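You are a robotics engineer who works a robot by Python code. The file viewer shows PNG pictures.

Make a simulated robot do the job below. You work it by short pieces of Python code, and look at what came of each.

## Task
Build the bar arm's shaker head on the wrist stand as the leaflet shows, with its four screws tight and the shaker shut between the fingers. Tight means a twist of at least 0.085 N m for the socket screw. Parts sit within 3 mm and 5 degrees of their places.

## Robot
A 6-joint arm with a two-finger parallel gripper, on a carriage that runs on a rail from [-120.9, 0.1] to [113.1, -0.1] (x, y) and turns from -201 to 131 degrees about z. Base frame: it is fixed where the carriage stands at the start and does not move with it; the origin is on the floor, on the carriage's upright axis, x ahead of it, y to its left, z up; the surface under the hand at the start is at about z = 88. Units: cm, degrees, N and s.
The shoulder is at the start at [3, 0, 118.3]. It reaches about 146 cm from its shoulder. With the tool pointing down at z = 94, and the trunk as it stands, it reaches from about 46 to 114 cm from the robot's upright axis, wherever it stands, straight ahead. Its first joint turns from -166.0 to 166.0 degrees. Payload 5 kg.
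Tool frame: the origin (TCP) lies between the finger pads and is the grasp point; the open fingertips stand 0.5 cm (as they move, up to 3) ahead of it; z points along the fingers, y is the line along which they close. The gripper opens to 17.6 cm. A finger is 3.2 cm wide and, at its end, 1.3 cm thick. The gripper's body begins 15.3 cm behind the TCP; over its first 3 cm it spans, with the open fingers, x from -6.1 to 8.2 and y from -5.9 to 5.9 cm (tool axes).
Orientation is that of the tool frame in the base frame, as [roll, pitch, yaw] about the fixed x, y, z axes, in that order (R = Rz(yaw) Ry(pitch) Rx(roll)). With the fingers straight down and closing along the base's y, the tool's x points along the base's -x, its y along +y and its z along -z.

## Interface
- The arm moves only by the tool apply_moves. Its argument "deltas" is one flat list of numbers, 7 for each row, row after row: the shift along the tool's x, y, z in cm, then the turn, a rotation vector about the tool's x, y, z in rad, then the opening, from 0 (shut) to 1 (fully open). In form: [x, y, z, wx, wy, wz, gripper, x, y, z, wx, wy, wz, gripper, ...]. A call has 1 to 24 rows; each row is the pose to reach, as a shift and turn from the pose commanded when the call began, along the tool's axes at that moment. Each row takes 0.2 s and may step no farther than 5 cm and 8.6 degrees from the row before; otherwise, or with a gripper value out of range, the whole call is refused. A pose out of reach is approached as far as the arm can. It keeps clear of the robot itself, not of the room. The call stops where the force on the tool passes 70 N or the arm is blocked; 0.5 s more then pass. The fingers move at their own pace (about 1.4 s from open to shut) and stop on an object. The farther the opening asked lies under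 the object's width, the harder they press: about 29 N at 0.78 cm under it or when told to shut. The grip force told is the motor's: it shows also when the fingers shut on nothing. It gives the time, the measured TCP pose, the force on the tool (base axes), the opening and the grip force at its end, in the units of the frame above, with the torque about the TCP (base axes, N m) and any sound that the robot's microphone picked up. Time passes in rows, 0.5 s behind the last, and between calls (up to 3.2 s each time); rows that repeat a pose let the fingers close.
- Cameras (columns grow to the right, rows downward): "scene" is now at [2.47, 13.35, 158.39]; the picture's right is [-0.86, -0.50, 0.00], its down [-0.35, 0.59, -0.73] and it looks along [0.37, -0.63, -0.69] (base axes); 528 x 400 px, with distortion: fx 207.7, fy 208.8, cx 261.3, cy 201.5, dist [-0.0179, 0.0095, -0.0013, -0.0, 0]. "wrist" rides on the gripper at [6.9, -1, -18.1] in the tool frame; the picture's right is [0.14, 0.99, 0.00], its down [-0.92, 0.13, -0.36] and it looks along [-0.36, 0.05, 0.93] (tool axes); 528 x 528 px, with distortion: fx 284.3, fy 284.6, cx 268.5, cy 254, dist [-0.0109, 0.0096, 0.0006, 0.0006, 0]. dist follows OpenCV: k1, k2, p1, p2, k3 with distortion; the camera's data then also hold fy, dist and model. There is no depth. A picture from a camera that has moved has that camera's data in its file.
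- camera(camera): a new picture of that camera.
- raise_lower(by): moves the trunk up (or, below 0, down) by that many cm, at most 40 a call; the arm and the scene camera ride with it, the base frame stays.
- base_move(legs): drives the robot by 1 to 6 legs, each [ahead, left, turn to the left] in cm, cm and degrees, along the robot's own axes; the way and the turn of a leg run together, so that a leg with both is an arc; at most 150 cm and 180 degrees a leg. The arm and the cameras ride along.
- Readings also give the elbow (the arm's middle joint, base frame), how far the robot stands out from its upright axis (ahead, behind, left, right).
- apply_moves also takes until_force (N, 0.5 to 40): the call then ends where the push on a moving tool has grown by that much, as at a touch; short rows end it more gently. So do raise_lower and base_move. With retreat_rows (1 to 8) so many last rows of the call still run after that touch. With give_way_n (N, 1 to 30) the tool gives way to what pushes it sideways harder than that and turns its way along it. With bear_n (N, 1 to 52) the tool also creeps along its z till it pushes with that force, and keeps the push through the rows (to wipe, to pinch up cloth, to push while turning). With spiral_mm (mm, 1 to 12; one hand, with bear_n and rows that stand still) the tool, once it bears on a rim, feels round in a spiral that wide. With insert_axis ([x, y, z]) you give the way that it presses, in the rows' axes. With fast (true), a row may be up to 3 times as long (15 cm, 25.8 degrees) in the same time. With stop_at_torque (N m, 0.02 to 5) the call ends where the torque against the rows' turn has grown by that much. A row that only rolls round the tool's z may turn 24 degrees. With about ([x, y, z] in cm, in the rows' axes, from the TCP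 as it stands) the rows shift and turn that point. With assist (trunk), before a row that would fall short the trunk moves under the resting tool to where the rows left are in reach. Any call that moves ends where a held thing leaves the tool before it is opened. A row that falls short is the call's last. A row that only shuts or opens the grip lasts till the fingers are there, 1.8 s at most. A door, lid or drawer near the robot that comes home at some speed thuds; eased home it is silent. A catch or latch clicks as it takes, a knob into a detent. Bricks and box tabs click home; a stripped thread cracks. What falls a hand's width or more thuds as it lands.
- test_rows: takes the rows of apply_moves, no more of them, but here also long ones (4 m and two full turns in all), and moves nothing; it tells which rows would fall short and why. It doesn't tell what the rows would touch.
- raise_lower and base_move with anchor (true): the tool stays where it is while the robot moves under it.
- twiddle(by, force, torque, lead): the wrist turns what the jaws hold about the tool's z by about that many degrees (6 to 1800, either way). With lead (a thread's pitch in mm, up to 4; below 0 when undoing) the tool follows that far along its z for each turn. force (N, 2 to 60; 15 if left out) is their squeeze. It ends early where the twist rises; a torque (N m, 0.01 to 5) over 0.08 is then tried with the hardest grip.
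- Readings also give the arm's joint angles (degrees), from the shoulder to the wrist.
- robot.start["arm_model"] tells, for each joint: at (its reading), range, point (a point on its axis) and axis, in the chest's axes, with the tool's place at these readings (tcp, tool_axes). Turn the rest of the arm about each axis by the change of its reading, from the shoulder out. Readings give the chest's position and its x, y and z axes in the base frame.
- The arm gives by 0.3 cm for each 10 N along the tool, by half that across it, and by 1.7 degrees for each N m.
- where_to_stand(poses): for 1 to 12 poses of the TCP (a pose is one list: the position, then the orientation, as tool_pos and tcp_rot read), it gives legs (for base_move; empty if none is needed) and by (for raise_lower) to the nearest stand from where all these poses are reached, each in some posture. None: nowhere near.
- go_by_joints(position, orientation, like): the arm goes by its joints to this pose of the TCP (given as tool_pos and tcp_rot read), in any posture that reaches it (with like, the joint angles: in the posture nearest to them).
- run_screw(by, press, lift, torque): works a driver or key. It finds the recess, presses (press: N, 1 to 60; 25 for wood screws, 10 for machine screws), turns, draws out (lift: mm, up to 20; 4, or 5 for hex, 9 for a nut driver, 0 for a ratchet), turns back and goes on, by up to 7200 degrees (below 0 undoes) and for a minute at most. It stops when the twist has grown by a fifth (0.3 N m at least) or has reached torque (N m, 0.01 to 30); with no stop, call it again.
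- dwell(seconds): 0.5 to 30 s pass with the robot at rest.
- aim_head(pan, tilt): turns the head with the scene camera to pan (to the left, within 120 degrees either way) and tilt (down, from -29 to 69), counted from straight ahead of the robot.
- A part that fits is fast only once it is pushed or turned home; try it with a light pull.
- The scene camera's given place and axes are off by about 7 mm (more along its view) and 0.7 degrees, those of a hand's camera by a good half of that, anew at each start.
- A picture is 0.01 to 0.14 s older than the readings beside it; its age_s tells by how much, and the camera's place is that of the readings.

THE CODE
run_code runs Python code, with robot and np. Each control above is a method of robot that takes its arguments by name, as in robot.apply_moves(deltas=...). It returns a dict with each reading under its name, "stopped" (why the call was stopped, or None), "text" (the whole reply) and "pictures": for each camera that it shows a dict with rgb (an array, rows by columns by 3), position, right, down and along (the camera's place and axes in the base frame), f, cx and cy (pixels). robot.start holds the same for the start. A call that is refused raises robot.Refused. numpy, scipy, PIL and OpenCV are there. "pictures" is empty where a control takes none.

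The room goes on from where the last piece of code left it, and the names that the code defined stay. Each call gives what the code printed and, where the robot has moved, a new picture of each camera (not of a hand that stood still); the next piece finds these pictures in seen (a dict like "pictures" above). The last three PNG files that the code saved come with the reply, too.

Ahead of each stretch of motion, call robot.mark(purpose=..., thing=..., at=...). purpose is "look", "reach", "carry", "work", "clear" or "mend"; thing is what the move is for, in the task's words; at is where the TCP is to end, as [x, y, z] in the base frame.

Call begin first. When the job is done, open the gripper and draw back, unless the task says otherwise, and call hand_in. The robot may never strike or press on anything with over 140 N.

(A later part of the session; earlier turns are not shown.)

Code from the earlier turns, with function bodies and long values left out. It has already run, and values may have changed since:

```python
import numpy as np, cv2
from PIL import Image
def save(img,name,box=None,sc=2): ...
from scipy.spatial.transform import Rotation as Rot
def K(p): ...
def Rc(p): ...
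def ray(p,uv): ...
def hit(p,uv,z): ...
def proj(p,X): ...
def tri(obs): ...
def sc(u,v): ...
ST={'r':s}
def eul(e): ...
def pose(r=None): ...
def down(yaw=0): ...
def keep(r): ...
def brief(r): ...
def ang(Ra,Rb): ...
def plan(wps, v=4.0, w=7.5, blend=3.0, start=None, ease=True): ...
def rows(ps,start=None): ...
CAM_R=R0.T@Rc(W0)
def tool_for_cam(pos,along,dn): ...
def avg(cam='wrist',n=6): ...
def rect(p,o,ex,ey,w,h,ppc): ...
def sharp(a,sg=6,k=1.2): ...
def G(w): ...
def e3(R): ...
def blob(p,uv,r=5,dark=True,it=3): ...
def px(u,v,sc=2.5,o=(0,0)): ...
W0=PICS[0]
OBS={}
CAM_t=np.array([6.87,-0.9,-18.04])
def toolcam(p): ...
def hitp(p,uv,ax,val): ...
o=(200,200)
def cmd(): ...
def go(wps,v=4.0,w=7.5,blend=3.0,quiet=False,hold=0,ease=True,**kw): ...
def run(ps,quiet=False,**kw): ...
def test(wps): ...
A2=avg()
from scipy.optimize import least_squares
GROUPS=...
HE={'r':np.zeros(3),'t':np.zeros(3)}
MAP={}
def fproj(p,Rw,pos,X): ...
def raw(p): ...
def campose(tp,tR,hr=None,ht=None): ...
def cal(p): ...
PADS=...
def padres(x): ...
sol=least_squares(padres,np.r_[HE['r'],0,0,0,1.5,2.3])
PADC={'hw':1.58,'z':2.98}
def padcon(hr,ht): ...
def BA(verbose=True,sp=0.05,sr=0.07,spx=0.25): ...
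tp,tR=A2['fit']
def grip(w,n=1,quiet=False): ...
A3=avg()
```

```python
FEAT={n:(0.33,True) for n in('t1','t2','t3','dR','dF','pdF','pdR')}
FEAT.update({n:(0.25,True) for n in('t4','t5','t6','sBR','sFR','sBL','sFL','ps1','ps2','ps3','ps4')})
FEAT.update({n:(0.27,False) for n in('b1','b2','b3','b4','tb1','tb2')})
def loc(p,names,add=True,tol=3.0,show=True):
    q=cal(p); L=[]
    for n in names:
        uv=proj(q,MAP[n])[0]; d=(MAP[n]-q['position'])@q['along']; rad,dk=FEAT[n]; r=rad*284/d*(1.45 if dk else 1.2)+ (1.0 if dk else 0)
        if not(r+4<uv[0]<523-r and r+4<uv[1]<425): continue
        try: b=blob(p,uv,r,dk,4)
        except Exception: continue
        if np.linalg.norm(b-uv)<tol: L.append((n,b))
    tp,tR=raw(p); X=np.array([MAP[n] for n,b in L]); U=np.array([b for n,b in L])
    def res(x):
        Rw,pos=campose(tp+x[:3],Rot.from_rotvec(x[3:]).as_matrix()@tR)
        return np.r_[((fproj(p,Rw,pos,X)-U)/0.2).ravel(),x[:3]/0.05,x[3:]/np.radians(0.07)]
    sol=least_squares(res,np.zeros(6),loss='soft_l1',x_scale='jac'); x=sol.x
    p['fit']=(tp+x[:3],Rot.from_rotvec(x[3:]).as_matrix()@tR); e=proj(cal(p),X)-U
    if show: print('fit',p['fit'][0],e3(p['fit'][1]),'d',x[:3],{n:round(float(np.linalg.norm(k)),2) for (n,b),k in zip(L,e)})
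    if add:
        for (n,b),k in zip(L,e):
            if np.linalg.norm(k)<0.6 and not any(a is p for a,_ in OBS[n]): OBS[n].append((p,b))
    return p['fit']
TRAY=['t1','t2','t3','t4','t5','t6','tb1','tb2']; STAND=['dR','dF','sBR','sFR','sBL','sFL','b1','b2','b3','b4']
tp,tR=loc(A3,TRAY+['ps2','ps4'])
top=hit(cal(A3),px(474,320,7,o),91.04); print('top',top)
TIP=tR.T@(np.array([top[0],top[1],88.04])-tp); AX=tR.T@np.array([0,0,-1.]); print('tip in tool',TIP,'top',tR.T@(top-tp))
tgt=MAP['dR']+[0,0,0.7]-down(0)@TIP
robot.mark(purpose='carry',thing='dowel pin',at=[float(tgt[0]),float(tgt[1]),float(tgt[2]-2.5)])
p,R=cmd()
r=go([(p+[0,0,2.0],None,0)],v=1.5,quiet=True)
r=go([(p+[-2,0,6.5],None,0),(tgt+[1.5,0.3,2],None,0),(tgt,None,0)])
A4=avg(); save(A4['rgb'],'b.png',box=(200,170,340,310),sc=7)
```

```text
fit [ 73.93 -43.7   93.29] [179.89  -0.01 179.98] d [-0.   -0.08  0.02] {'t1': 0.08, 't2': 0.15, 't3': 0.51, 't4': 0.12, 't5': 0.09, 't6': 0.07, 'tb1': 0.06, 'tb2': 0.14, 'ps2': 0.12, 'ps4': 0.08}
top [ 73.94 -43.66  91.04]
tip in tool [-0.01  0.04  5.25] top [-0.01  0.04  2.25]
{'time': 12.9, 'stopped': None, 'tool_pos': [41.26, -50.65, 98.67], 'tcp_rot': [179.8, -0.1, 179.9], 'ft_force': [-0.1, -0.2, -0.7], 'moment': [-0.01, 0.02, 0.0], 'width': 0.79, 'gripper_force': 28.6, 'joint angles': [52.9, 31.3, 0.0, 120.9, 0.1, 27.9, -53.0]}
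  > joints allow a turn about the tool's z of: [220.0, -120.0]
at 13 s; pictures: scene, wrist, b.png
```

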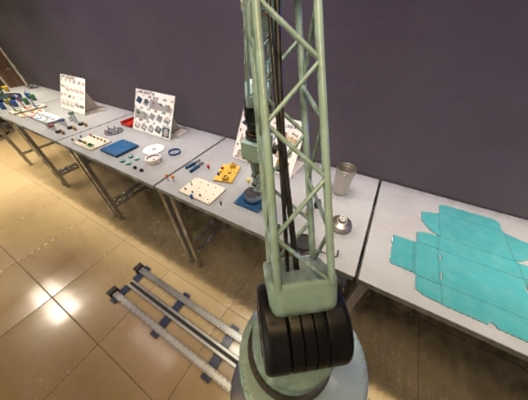

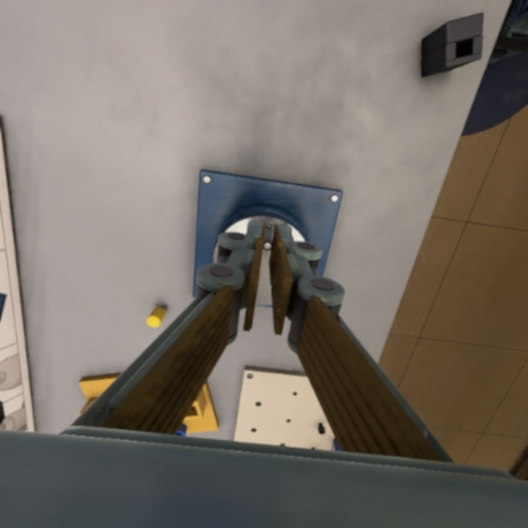

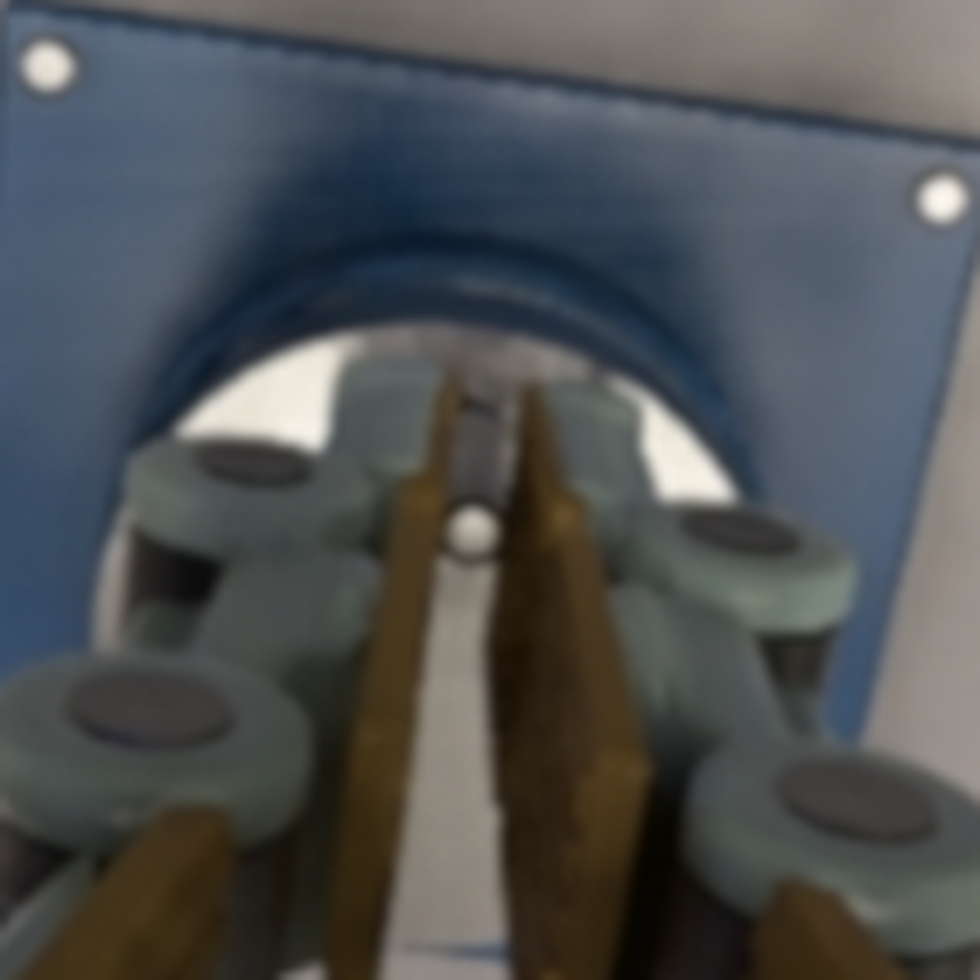

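```python
tp,tR=loc(A4,['b1','b2','t1','t2','t4','t5','t6','tb1'])
BA(1)
tp3,tR3=A3['fit']; top=hit(cal(A3),px(474,320,7,o),MAP['dw1'][2]); TIP=tR3.T@(top-[0,0,3]-tp3)
tp,tR=A4['fit']; print('tip',tp+tR@TIP,'hole',MAP['dR'],TIP)
def overlay(p,pts,box,sc,name,circ=()):
    q=cal(p); img=p['rgb'][box[1]:box[3],box[0]:box[2]]
    im=np.array(Image.fromarray(img).resize((int(img.shape[1]*sc),int(img.shape[0]*sc)),Image.LANCZOS))
    def T(uv): return ((uv-np.array(box[:2])+.5)*sc-.5)
    for X in pts:
        u=T(proj(q,X)[0]).round().astype(int); cv2.drawMarker(im,(int(u[0]),int(u[1])),(255,0,0),cv2.MARKER_CROSS,12,1)
    for c in circ:
        if isinstance(c,tuple):
            X,rad=c[:2]; a=np.linspace(0,2*np.pi,40); P=np.array(X)+rad*np.stack([np.cos(a),np.sin(a),0*a],1); col=c[2] if len(c)>2 else (0,255,0)
        else: P=np.array(c); col=(0,255,255)
        cv2.polylines(im,[(T(proj(q,P))*16).round().astype(np.int32)],False,col,1,cv2.LINE_AA,4)
    Image.fromarray(im).save(name)
overlay(A4,[],(245,205,295,260),16,'a.png',[(MAP['dR'],0.33),(tp+tR@TIP,0.3,(255,0,0))])
```

```text
code7:14: RuntimeWarning: divide by zero encountered in divide
  w=np.clip(w/w.max()-0.15,0,0.45); u=(w*xx).sum()/w.sum(); v=(w*yy).sum()/w.sum()
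code7:14: RuntimeWarning: invalid value encountered in divide
  w=np.clip(w/w.max()-0.15,0,0.45); u=(w*xx).sum()/w.sum(); v=(w*yy).sum()/w.sum()
fit [ 41.28 -50.57  98.68] [179.86  -0.02 179.96] d [ 0.01  0.02 -0.01] {'b1': 0.15, 'b2': 0.25, 't1': 0.18, 't4': 0.14, 't5': 0.02, 't6': 2.02}
he rot [-0.3  -0.3  -0.41] +- [0.12 0.1  0.09] t [ 0.28 -0.1   0.15] +- [0.04 0.05 0.05]
0 26 [ 0.   -0.    0.01] [ 0.02 -0.02 -0.  ] rms 0.1 worst tb2 [0.36 0.01]
1 22 [0.01 0.03 0.01] [ 0.01 -0.   -0.01] rms 0.07 worst t3 [0.18 0.06]
2 5 [ 0.    0.01 -0.01] [0.   0.01 0.  ] rms 0.06 worst b1 [0.05 0.11]
3 13 [-0.01  0.01 -0.03] [ 0.   -0.   -0.02] rms 0.04 worst ps4 [ 0.04 -0.09]
4 10 [-0.   -0.05  0.01] [-0.03  0.    0.06] rms 0.06 worst t3 [-0.12 -0.02]
tip [ 41.29 -50.54  93.39] hole [ 41.3  -50.62  92.66] [-0.03  0.04  5.29]
at 13 s; pictures: a.png
```

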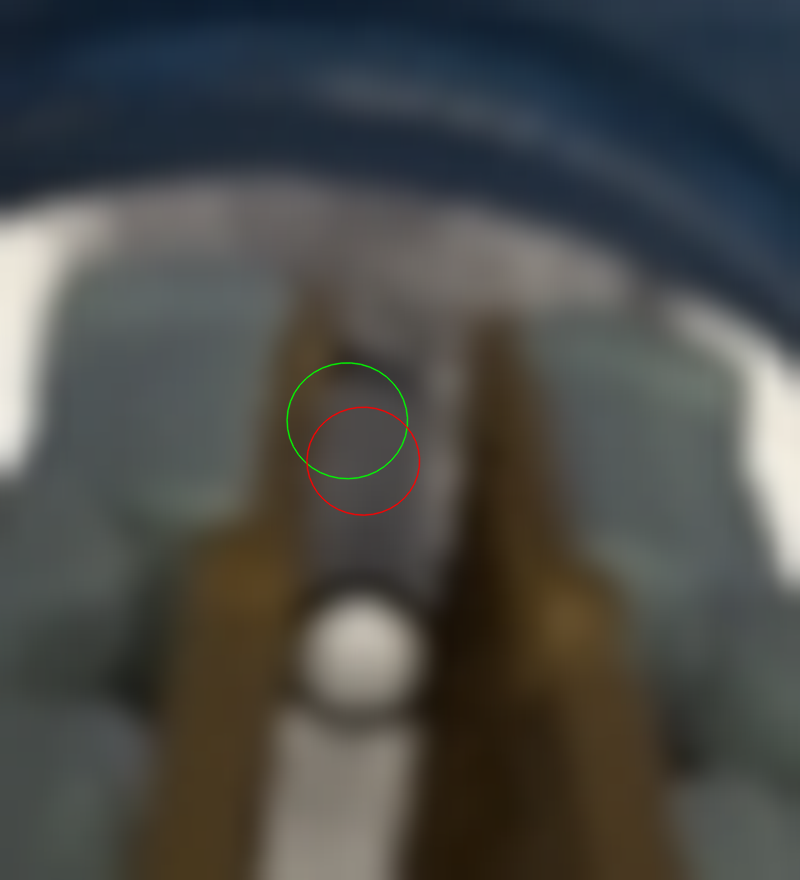

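```python
def line(p1,R=None,step=0.3,g=None,first=None,**kw):
    p0,R0=cmd(); R=R0 if R is None else R; g=ST['g'] if g is None else g; ps=[]
    if first is not None: p0=np.array(first,float); ps.append((p0,R,g))
    p1=np.array(p1,float); n=max(1,int(np.ceil(np.linalg.norm(p1-p0)/step)))
    ps+=[(p0+(p1-p0)*(i+1)/n,R,g) for i in range(n)]
    return run(ps,**kw)
robot.mark(purpose='work',thing='dowel pin',at=[41.3,-50.65,95.9])
p,R=cmd(); d=MAP['dR']-(tp+tR@TIP); d[2]=0
r=line(p+d+[0,0,-2.8],first=p+d+[0,0,-0.2],step=0.25,until_force=6)
```

```text
{'time': 15.8, 'stopped': "stopped in row 12: the force on the tool changed by as much as was asked; the commanded pose now lies on the row's line, as far along as the tool got", 'tool_pos': [41.37, -50.57, 96.16], 'tcp_rot': [179.8, 0.0, 179.9], 'ft_force': [1.2, 1.0, 0.7], 'moment': [0.02, -0.03, 0.0], 'width': 0.79, 'gripper_force': 28.8, 'joint angles': [53.0, 33.2, 0.0, 121.4, 0.3, 25.4, -53.2]}
  > joints allow a turn about the tool's z of: [220.0, -120.0]
  > stopped in row 12: the force on the tool changed by as much as was asked; the commanded pose now lies on the row's line, as far along as the tool got
at 16 s; pictures: scene, wrist
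```

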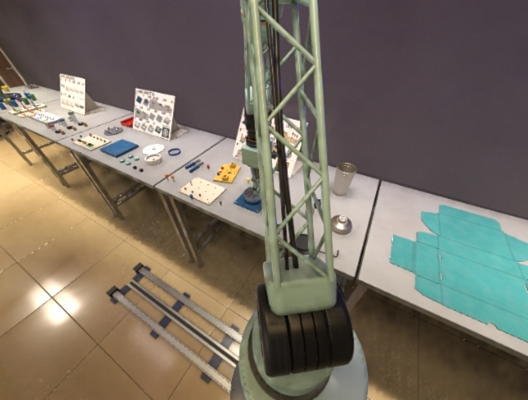

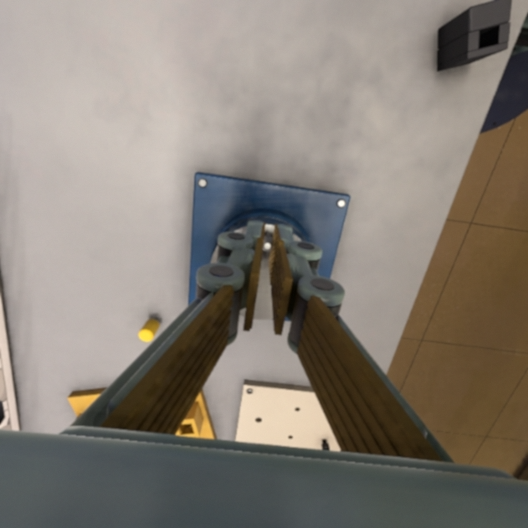

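```python
p,R=cmd(); print(p)
r=line(p+[0,0,-0.55],step=0.2,until_force=16)
A5=avg(n=3); loc(A5,['b1','b2','t1','t4','t5'],add=False); save(A5['rgb'],'b.png',box=(245,205,295,260),sc=16)
```

```text
[ 41.37 -50.57  96.16]
{'time': 16.6, 'stopped': None, 'tool_pos': [41.38, -50.57, 96.15], 'tcp_rot': [179.8, -0.2, 179.9], 'ft_force': [-0.2, 1.3, 14.3], 'moment': [0.05, 0.08, 0.01], 'width': 0.79, 'gripper_force': 28.7, 'joint angles': [52.9, 33.3, 0.0, 121.3, -0.1, 25.5, -52.8]}
  > joints allow a turn about the tool's z of: [220.0, -120.0]
fit [ 41.27 -50.67  96.26] [179.87  -0.07 179.96] d [-0.05 -0.01  0.1 ] {'b1': 0.06, 'b2': 0.23, 't1': 0.11, 't5': 0.11}
at 17 s; pictures: scene, wrist, b.png
```

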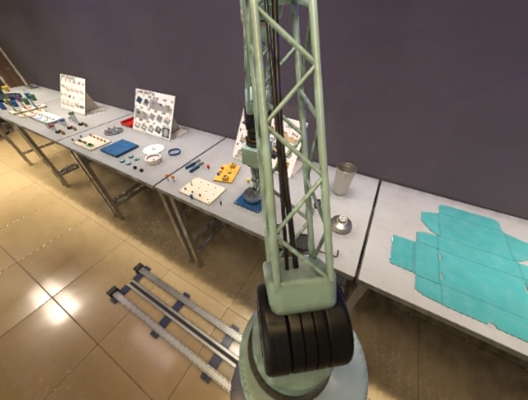

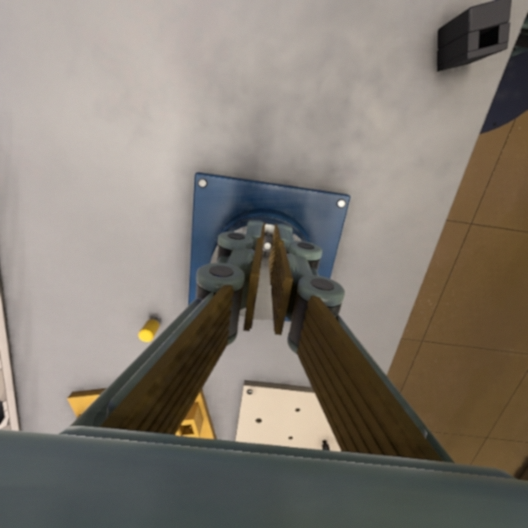

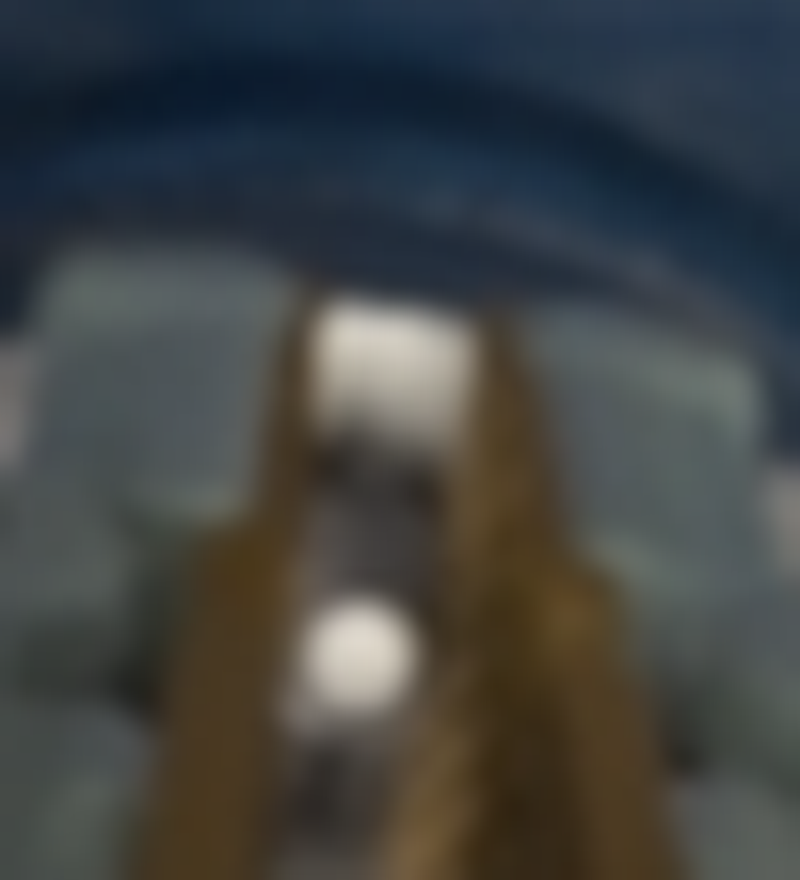

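```python
r=run([(p+[0,0,0.0],R,0),(p+[0,0,0.2],R,0),(p+[0,0,0.2],R,0),(p+[0,0,0.2],R,0)])
```

```text
{'time': 17.5, 'stopped': None, 'tool_pos': [41.25, -50.68, 96.39], 'tcp_rot': [179.8, -0.1, 179.9], 'ft_force': [1.3, 1.1, 0.3], 'moment': [0.02, -0.05, 0.02], 'width': 0.79, 'gripper_force': 28.2, 'joint angles': [53.0, 33.1, 0.0, 121.4, 0.2, 25.6, -53.1]}
  > mean force: [0.61, 0.68, -0.56]
  > joints allow a turn about the tool's z of: [220.0, -120.0]
at 18 s; pictures: scene, wrist
```

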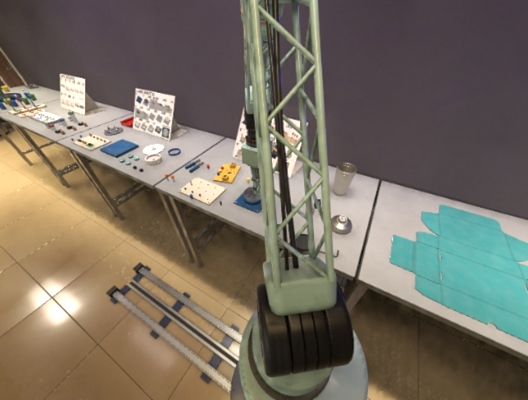

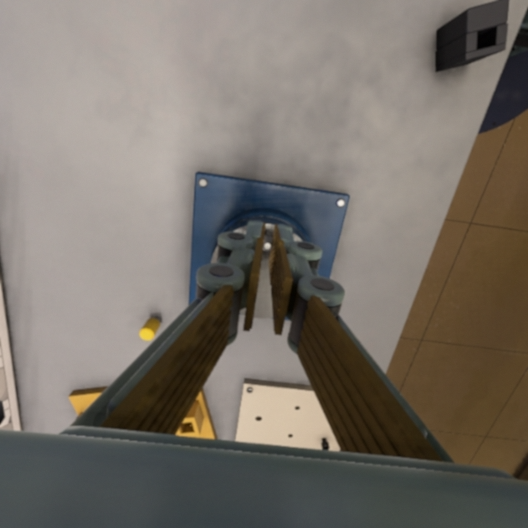

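```python
r=run([(p+[0,0,z],R,0) for z in(0,-0.3,-0.6,-0.9,-1.0,-1.0,-1.0)])
A5=avg(n=3); loc(A5,['b1','b2','t1','t4','t5'],add=False); print(blob(A5,px(362,655,16,(245,205)),4,False),blob(A4,px(362,655,16,(245,205)),4,False))
```

```text
{'time': 19.0, 'stopped': None, 'tool_pos': [41.25, -50.63, 95.75], 'tcp_rot': [179.8, 0.0, 179.9], 'ft_force': [1.3, 2.7, 15.0], 'moment': [0.09, -0.08, 0.02], 'width': 0.79, 'gripper_force': 28.5, 'joint angles': [53.0, 33.7, 0.0, 121.5, 0.5, 24.8, -53.4]}
  > mean force: [0.43, 2.43, 14.74]
  > joints allow a turn about the tool's z of: [220.0, -120.0]
fit [ 41.22 -50.67  95.79] [179.81   0.12 179.92] d [-0.02 -0.04  0.04] {'b1': 0.01, 'b2': 0.11, 't1': 0.09, 't5': 0.07}
[266.66 247.93] [267.07 245.33]
at 19 s; pictures: scene, wrist
```

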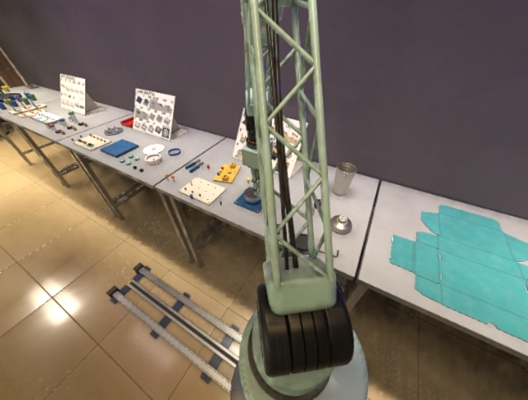

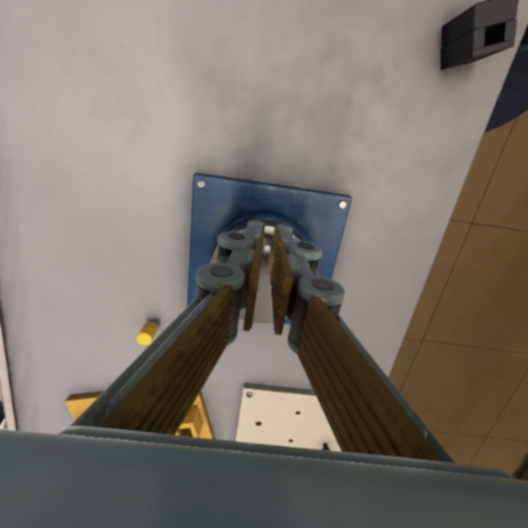

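```python
robot.mark(purpose='clear',thing='dowel pin',at=[41.3,-50.6,99])
r=run([(p+[0,0,-0.45],R,0),(p+[0,0,-0.45],R,G(2.0)),(p+[0,0,-0.45],R,G(2.0))],quiet=True)
robot.mark(purpose='reach',thing='second dowel pin',at=[78.93,-43.67,93.25])
r=go([(p+[0,0,4],down(0),None),([76.5,-44,99],None,None),([78.98,-43.72,95.3],None,None)],blend=2)
A6=avg(n=4); loc(A6,['t1','t2','t3','t4','t5','t6','tb1','tb2','ps2','ps4']); save(A6['rgb'],'b.png',box=(235,205,305,275),sc=12)
```

```text
{'time': 23.0, 'stopped': None, 'tool_pos': [78.88, -43.81, 95.38], 'tcp_rot': [-179.9, -0.4, 179.9], 'ft_force': [0.7, 0.3, -0.7], 'moment': [-0.07, -0.05, 0.0], 'width': 1.97, 'gripper_force': 0.1, 'joint angles': [29.8, 47.8, 0.0, 86.9, -0.6, 45.7, -29.4]}
  > joints allow a turn about the tool's z of: [200.0, -140.0]
fit [ 78.81 -43.75  95.45] [-179.85   -0.48  179.9 ] d [-0.01  0.02  0.02] {'t1': 0.1, 't2': 0.18, 't3': 0.4, 't4': 0.21, 't5': 0.1, 't6': 0.08, 'ps4': 0.1}
at 23 s; pictures: scene, wrist, b.png
```

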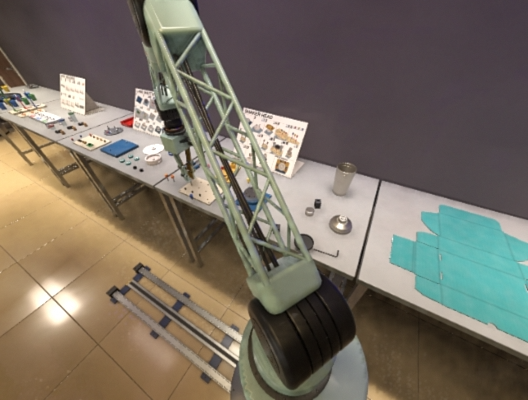

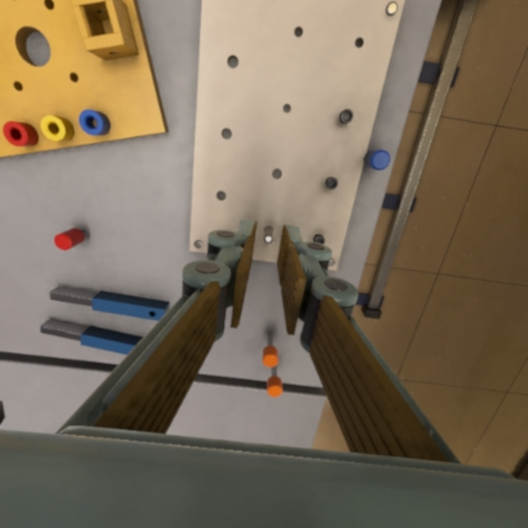

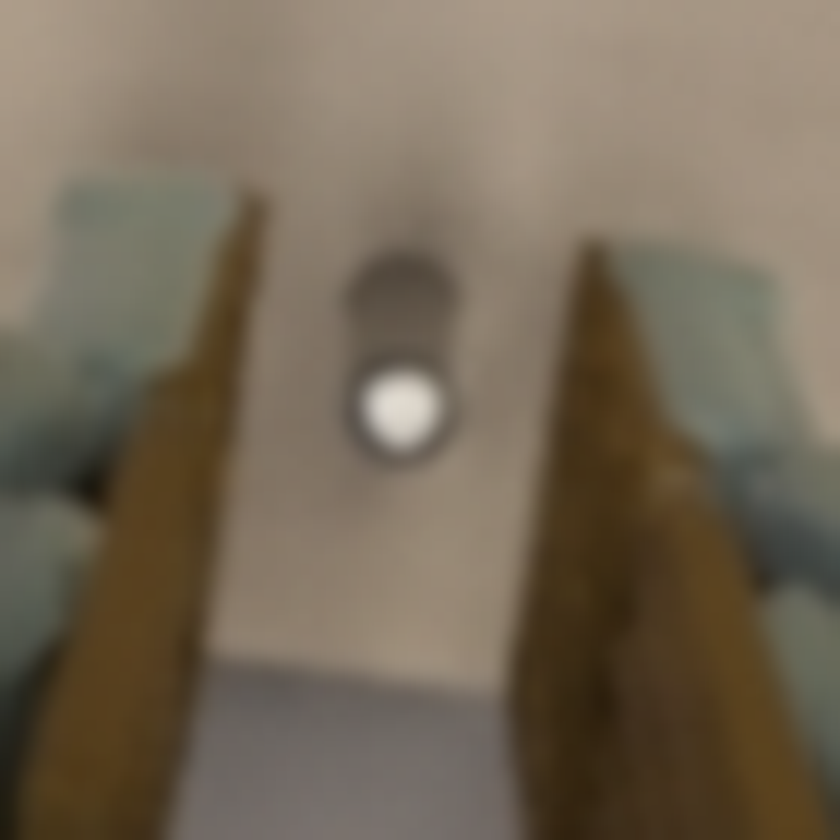

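```python
D2=hit(cal(A6),px(403,410,12,(235,205)),MAP['dw1'][2]); tp,tR=A6['fit']; p,R=cmd(); print(D2)
tg=p+(D2-tp); tg[2]=93.25; tg[1]-=0.02
r=go([(tg,down(0),None)],v=1.5,quiet=True); r=grip(0)
A7=avg(n=4); tp,tR=loc(A7,['t1','t2','t3','t4','t5','t6','ps4'])
top=hit(cal(A7),blob(A7,(267.1,245.3),4,False),MAP['dw1'][2]); TIP=tR.T@(top-[0,0,3]-tp); print(top,TIP)
tgt=MAP['dF']+[0,0,0.7]-down(0)@TIP
robot.mark(purpose='carry',thing='second dowel pin',at=[float(tgt[0]),float(tgt[1]),96.2])
p,R=cmd()
r=go([(p+[0,0,2.0],None,0)],v=1.5,quiet=True)
r=go([(p+[-2,0,6.5],None,0),(tgt+[1.5,0.3,2],None,0),(tgt+[0,-0.04,0],None,0)])
A8=avg(n=4); tp,tR=loc(A8,['b1','b2','t1','t2','t4','t5','t6']); print('tip',tp+tR@TIP,MAP['dF'],blob(A8,(267.1,245.3),4,False),blob(A7,(267.1,245.3),4,False))
overlay(A8,[],(215,185,325,295),8,'a.png',[(MAP['dF'],0.33),(tp+tR@TIP,0.3,(255,0,0))])
```

```text
[ 78.99 -43.62  90.99]
{'time': 24.5, 'stopped': None, 'tool_pos': [78.92, -43.79, 93.37], 'tcp_rot': [-179.8, -0.2, 179.9], 'ft_force': [-0.3, 0.2, -0.2], 'moment': [-0.02, -0.02, 0.01], 'width': 0.78, 'gripper_force': 28.6, 'joint angles': [29.8, 49.0, 0.0, 87.3, -0.4, 43.8, -29.4]}
  > mean force: [0.05, -0.56, -0.11]
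  > joints allow a turn about the tool's z of: [200.0, -140.0]
fit [ 78.96 -43.69  93.33] [-179.82   -0.22  179.89] d [0.06 0.05 0.02] {'t1': 0.08, 't2': 0.27, 't3': 0.54, 't4': 0.25, 't5': 0.16, 't6': 0.12, 'ps4': 0.1}
[ 78.96 -43.68  90.99] [-0.02  0.03  5.34]
{'time': 28.2, 'stopped': None, 'tool_pos': [44.19, -47.63, 98.88], 'tcp_rot': [-179.9, -0.1, -179.9], 'ft_force': [0.1, -0.6, 1.0], 'moment': [0.0, 0.04, 0.01], 'width': 0.78, 'gripper_force': 28.7, 'joint angles': [49.1, 30.9, 0.0, 121.5, -0.3, 27.5, -48.8]}
  > joints allow a turn about the tool's z of: [220.0, -120.0]
fit [ 44.19 -47.66  98.86] [-179.9     0.    179.92] d [ 0.01 -0.   -0.02] {'b1': 0.2, 'b2': 0.23, 't1': 0.05, 't2': 0.06, 't4': 0.08, 't5': 0.0, 't6': 0.87}
tip [ 44.22 -47.64  93.52] [ 44.39 -47.51  92.66] [267.03 245.18] [267.03 244.83]
at 28 s; pictures: scene, wrist, a.png
```

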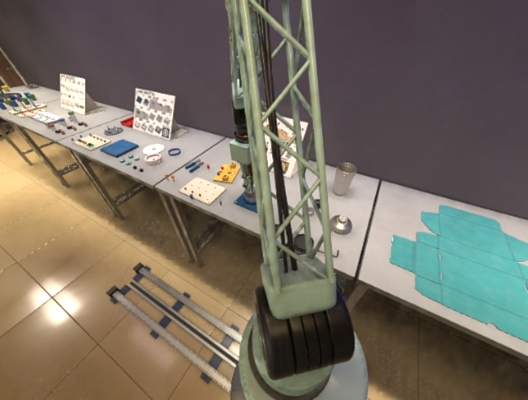

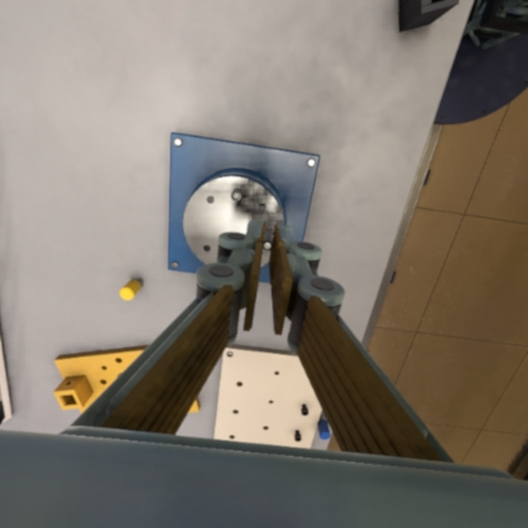

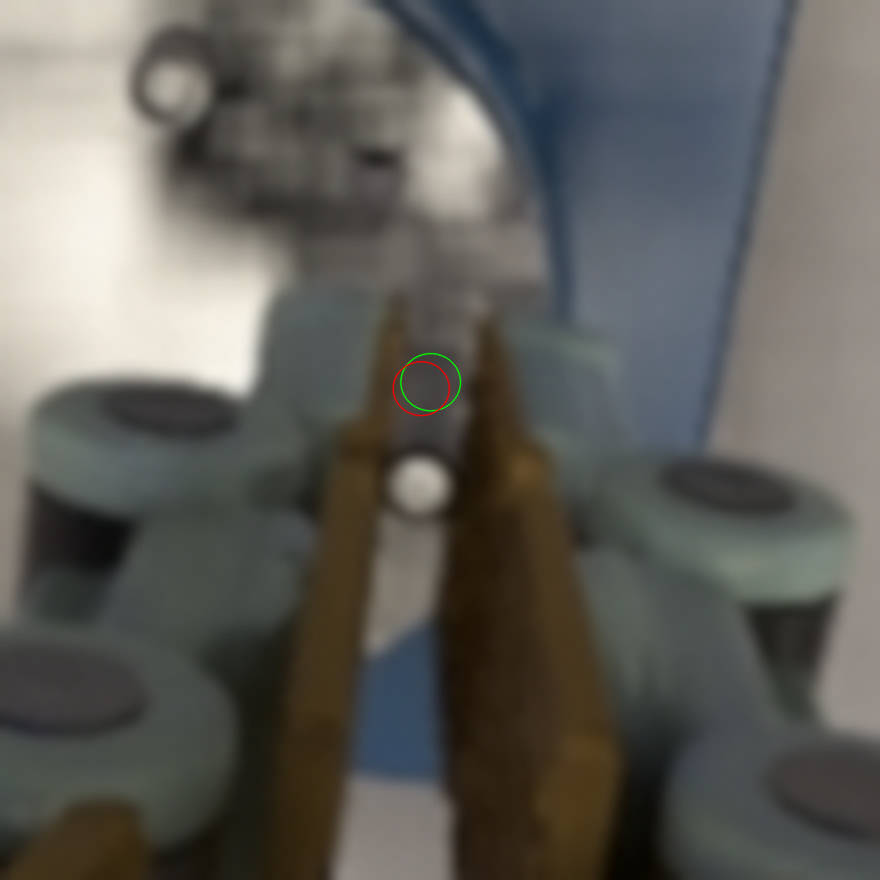

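```python
robot.mark(purpose='work',thing='second dowel pin',at=[44.37,-47.53,96.2])
p,R=cmd(); d=MAP['dF']-(tp+tR@TIP); d[2]=0; print(p,d)
r=line(p+d+[0,0,-3.0],first=p+d+[0,0,-0.2],step=0.25,until_force=7)
```

```text
[ 44.37 -47.58  98.7 ] [0.18 0.13 0.  ]
{'time': 31.3, 'stopped': "stopped in row 13: the force on the tool changed by as much as was asked; the commanded pose now lies on the row's line, as far along as the tool got", 'tool_pos': [44.43, -47.5, 96.32], 'tcp_rot': [-179.8, 0.0, 180.0], 'ft_force': [0.2, -0.2, 0.7], 'moment': [0.02, 0.01, 0.01], 'width': 0.78, 'gripper_force': 28.9, 'joint angles': [48.8, 33.0, 0.0, 122.1, -0.3, 24.8, -48.5]}
  > joints allow a turn about the tool's z of: [220.0, -120.0]
  > stopped in row 13: the force on the tool changed by as much as was asked; the commanded pose now lies on the row's line, as far along as the tool got
at 31 s; pictures: scene, wrist
```

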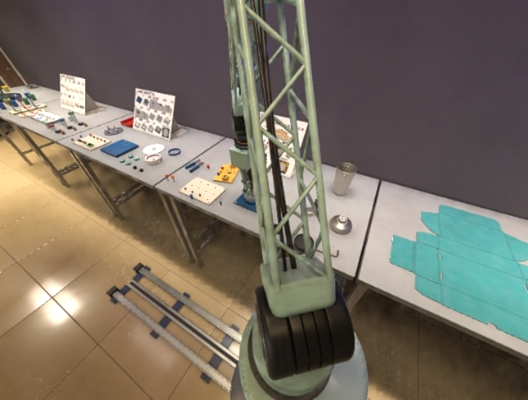

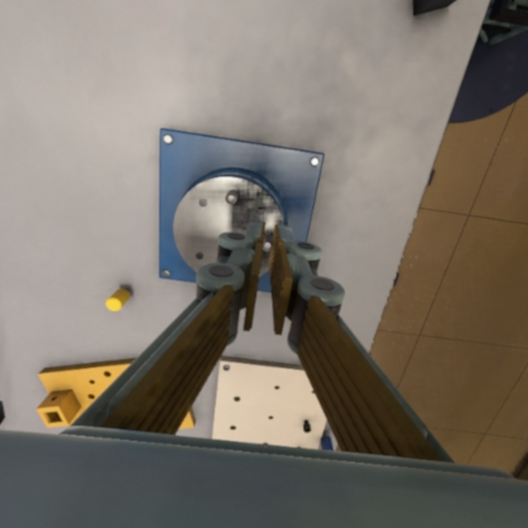

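```python
ST['cmd']=(np.array([p[0]+d[0],p[1]+d[1],96.25]),down(0))
def run(ps,quiet=False,**kw):
    nch=int(np.ceil(len(ps)/24)); sz=int(np.ceil(len(ps)/nch))
    for i in range(0,len(ps),sz):
        ch=ps[i:i+sz]; c0=cmd(); r=keep(robot.apply_moves(deltas=rows(ch,c0),**kw)); ST['g']=ch[-1][2]; ST['cmd']=(np.array(ch[-1][0],float),ch[-1][1])
        if r['stopped'] or 'bear_n' in kw or 'give_way_n' in kw:
            ST['cmd']=pose()
            if r['stopped'] and "lies on the row's line" in r['stopped'] and 'retreat_rows' not in kw:
                import re
                k=int(re.search(r'row (\d+)',r['stopped']).group(1))-1; a=ch[k-1][0] if k>0 else c0[0]; b=ch[k][0]
                if np.linalg.norm(b-a)>1e-3:
                    u=(b-a)/np.linalg.norm(b-a); ST['cmd']=(a+u*((pose()[0]-a)@u),ch[k][1])
                ST['g']=ch[k][2]
        if r['stopped']: break
    if not quiet or r['stopped']: brief(r)
    return r
BA(0)
def topview(p,c,z,half,ppc=60,yaw=0,name='a.png',grid=1.0,ret=False):
    # picture of the level plane at z: right = +x (turned by yaw), up = +y
    Rz=Rot.from_euler('z',yaw,degrees=True).as_matrix(); e1,e2=Rz[:,0],Rz[:,1]; hx,hy=(half,half) if np.isscalar(half) else half
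    o=np.array([c[0],c[1],z])-hx*e1+hy*e2; im=rect(cal(p),o,e1,-e2,2*hx,2*hy,ppc).copy()
    if grid:
        for i in np.arange(-int(hx/grid),int(hx/grid)+1):
            for j in np.arange(-int(hy/grid),int(hy/grid)+1):
                cv2.circle(im,(int((hx+i*grid)*ppc),int((hy-j*grid)*ppc)),3 if i==0 and j==0 else 1,(255,0,255) if i==0 or j==0 else (0,255,0),-1)
    if name: Image.fromarray(im).save(name)
    return im
PC=(MAP['ps1']+MAP['ps2']+MAP['ps3']+MAP['ps4'])/4; v=MAP['ps3']-MAP['ps1']+MAP['ps4']-MAP['ps2']; v2=MAP['ps2']-MAP['ps1']+MAP['ps4']-MAP['ps3']
Pyaw=(np.degrees(np.arctan2(v[1],v[0]))+np.degrees(np.arctan2(v2[1],v2[0]))-90)/2; print(PC,Pyaw,np.linalg.norm(v)/2,np.linalg.norm(v2)/2)
Rz=lambda a: Rot.from_euler('z',a,degrees=True).as_matrix()
for n in GROUPS[3]: print(n,Rz(-(Pyaw-90))@(MAP[n]-PC))
FC=(MAP['sBR']+MAP['sFR']+MAP['sBL']+MAP['sFL'])/4; print(FC)
for n in GROUPS[0]: print(n,Rz(180)@(MAP[n]-FC))
print(tri([(cal(A2),px(203,208)),(cal(W0),px(605,619))]),tri([(cal(A2),px(317,319)),(cal(W0),px(639,651))]))
topview(W0,PC,PC[2],(9.5,8),60,Pyaw-90,'a.png'); topview(A2,PC,PC[2]+2.6,(9.5,8),60,Pyaw-90,'b.png'); topview(W0,PC,PC[2]+2.6,(9.5,8),60,Pyaw-90,'c.png');
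```

```text
he rot [-0.28 -0.27 -0.37] +- [0.11 0.08 0.07] t [ 0.27 -0.09  0.15] +- [0.04 0.05 0.05]
[ 67.64 -62.58  88.68] 16.053261073081686 4.387109422858089 4.396600836387549
pdF [ 0.01 -3.1  -0.  ]
pdR [ 3.12 -0.01 -0.  ]
ps1 [ 2.2  -2.19 -0.  ]
ps2 [-2.2 -2.2  0. ]
ps3 [ 2.2   2.19 -0.  ]
ps4 [-2.2  2.2 -0. ]
[ 44.4  -50.63  92.7 ]
dR [ 3.12 -0.01  0.  ]
dF [ 0.02 -3.12  0.  ]
sBR [2.2 2.2 0. ]
sFR [ 2.2  -2.21  0.  ]
sBL [-2.21  2.22 -0.  ]
sFL [-2.2  -2.21 -0.  ]
(array([ 64.62, -58.19,  90.73]), [array([ 2.3, -2. ]), array([-0.8,  0.8])]) (array([ 67.03, -55.29,  90.33]), [array([ 2.2, -2. ]), array([-0.8,  0.8])])
at 31 s; pictures: a.png, b.png, c.png
```

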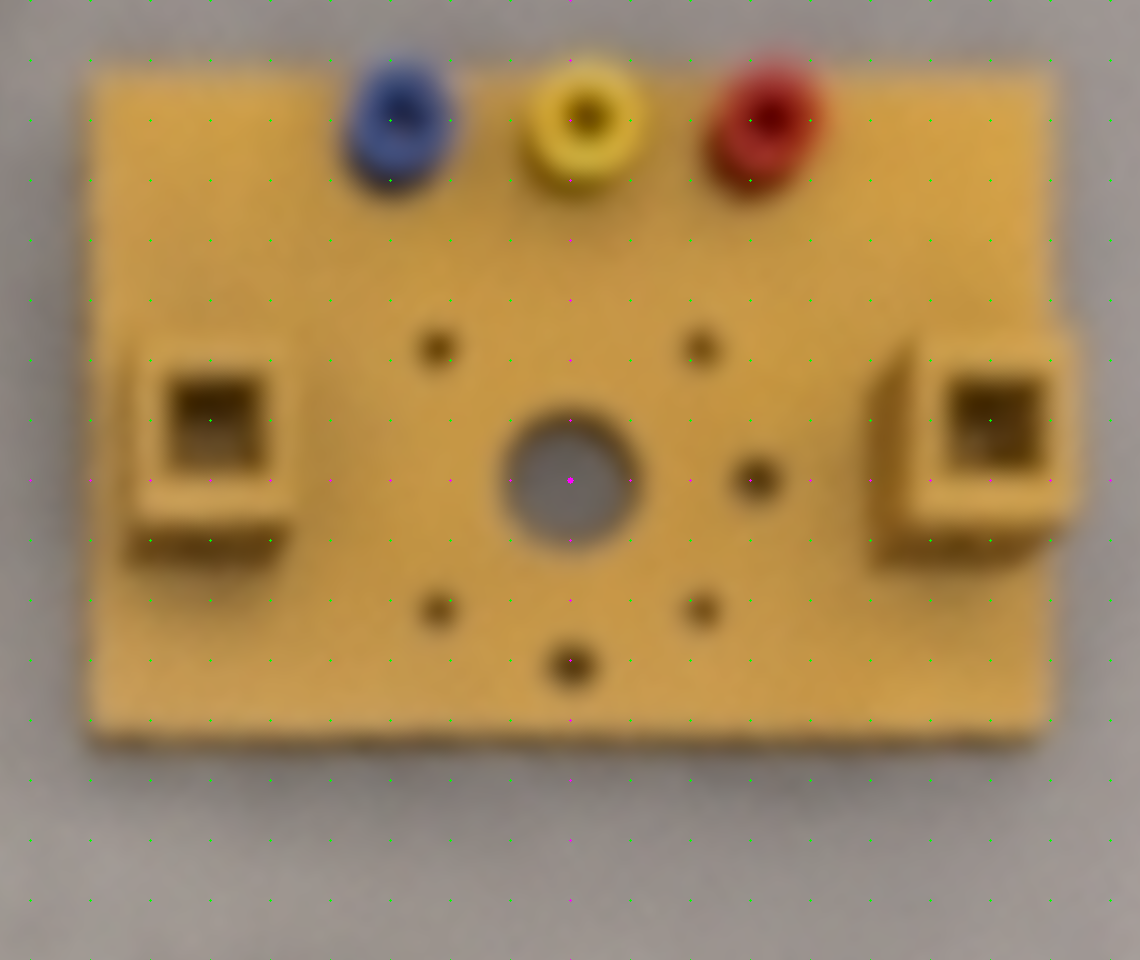

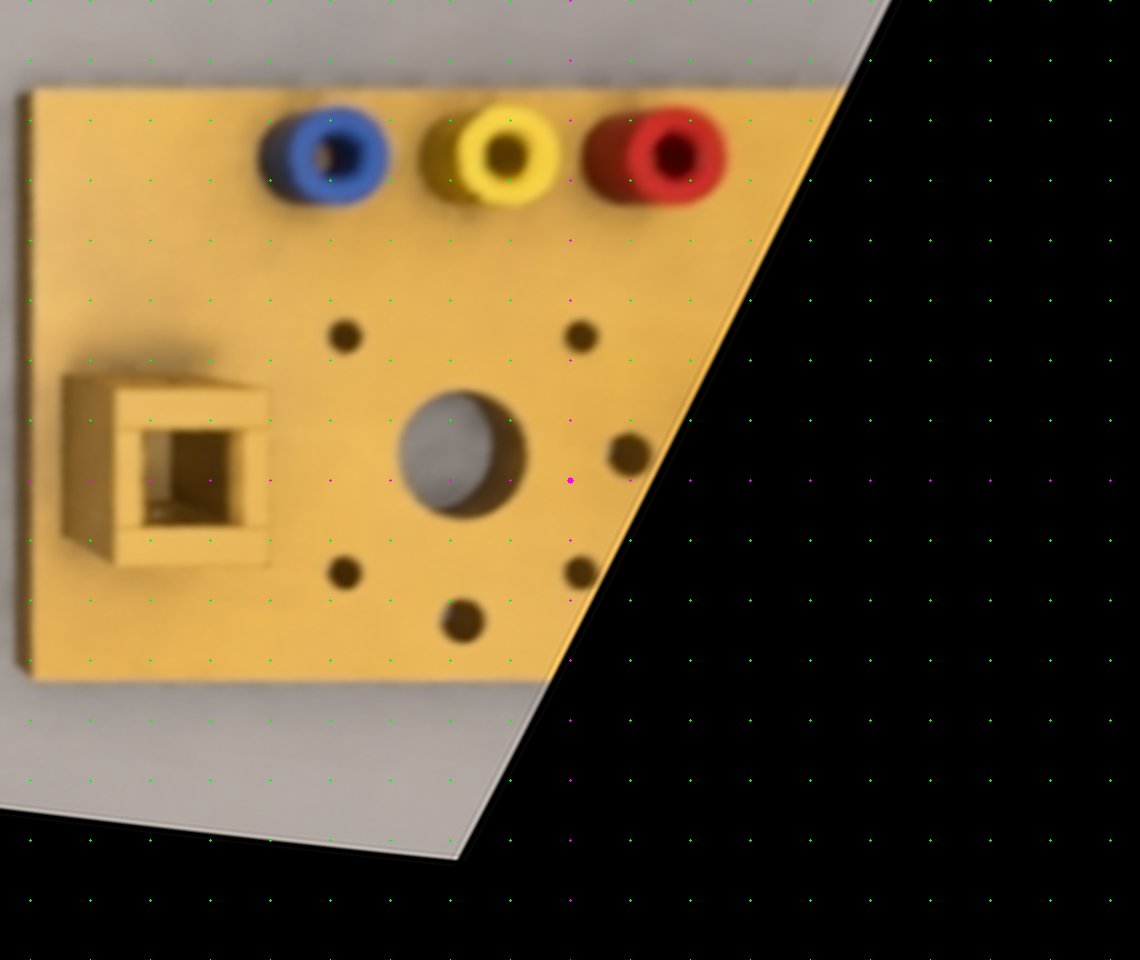

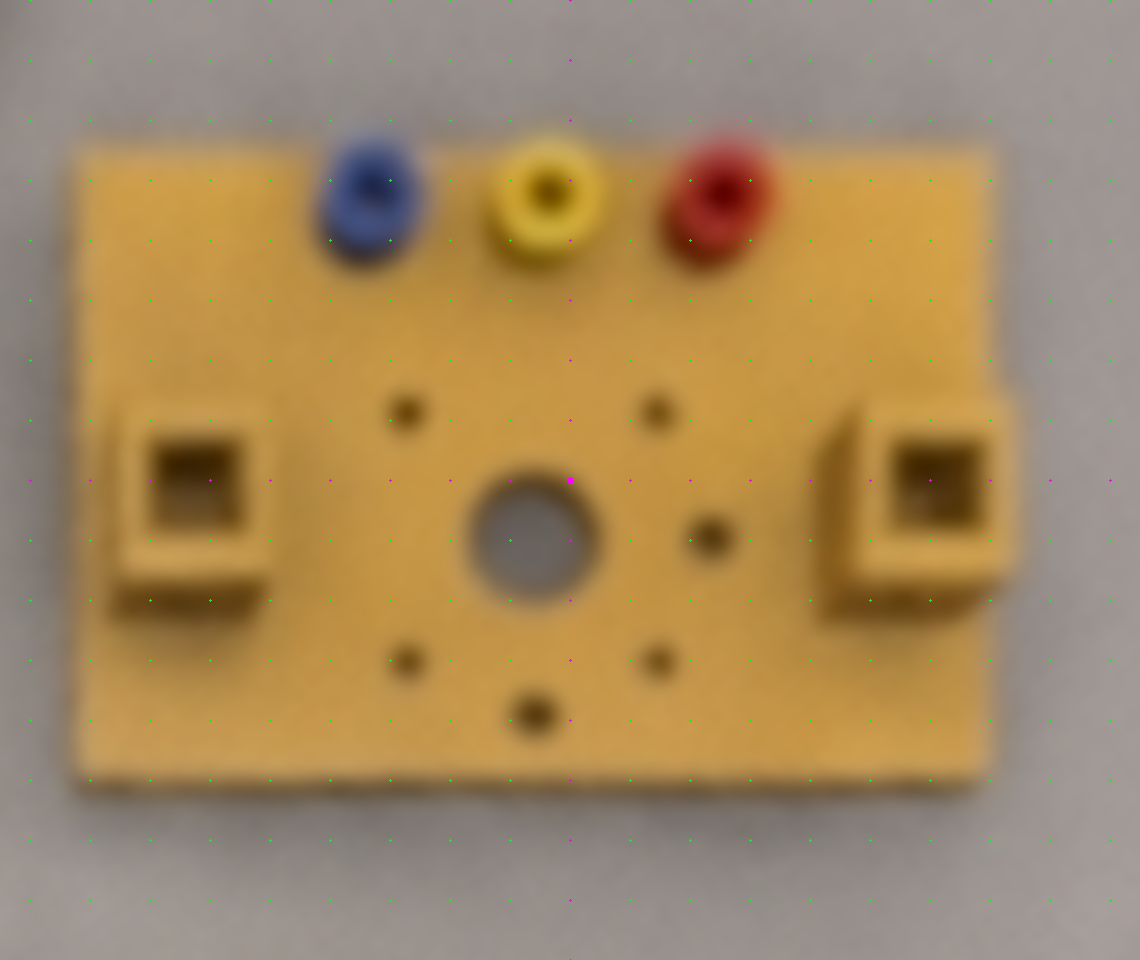

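```python
p,R=cmd()
robot.mark(purpose='clear',thing='second dowel pin',at=[44.4,-47.5,99])
r=run([(p,R,G(2.0))],quiet=True)
robot.mark(purpose='reach',thing='plate',at=[float(PC[0]),float(PC[1]),90.6])
r=go([(p+[0,0,4],down(0),G(3)),([56,-55,100.5],down(8),G(13)),([PC[0]-0.5,PC[1]+0.3,96.5],down(Pyaw),G(17.2)),([PC[0]+0.1,PC[1]+0.03,90.6],down(Pyaw),G(17.2))],v=3.5,blend=2.5)
B1=avg(n=4); save(B1['rgb'],'a.png',sc=2)
```

```text
{'time': 34.9, 'stopped': None, 'tool_pos': [67.65, -62.79, 90.67], 'tcp_rot': [-179.8, -0.1, -163.7], 'ft_force': [-0.5, 0.1, 0.7], 'moment': [-0.05, -0.06, 0.01], 'width': 17.14, 'gripper_force': 0.1, 'joint angles': [44.1, 52.2, 0.0, 83.7, -0.1, 44.1, -60.3]}
  > joints allow a turn about the tool's z of: [230.0, -110.0]
at 35 s; pictures: scene, wrist, a.png
```

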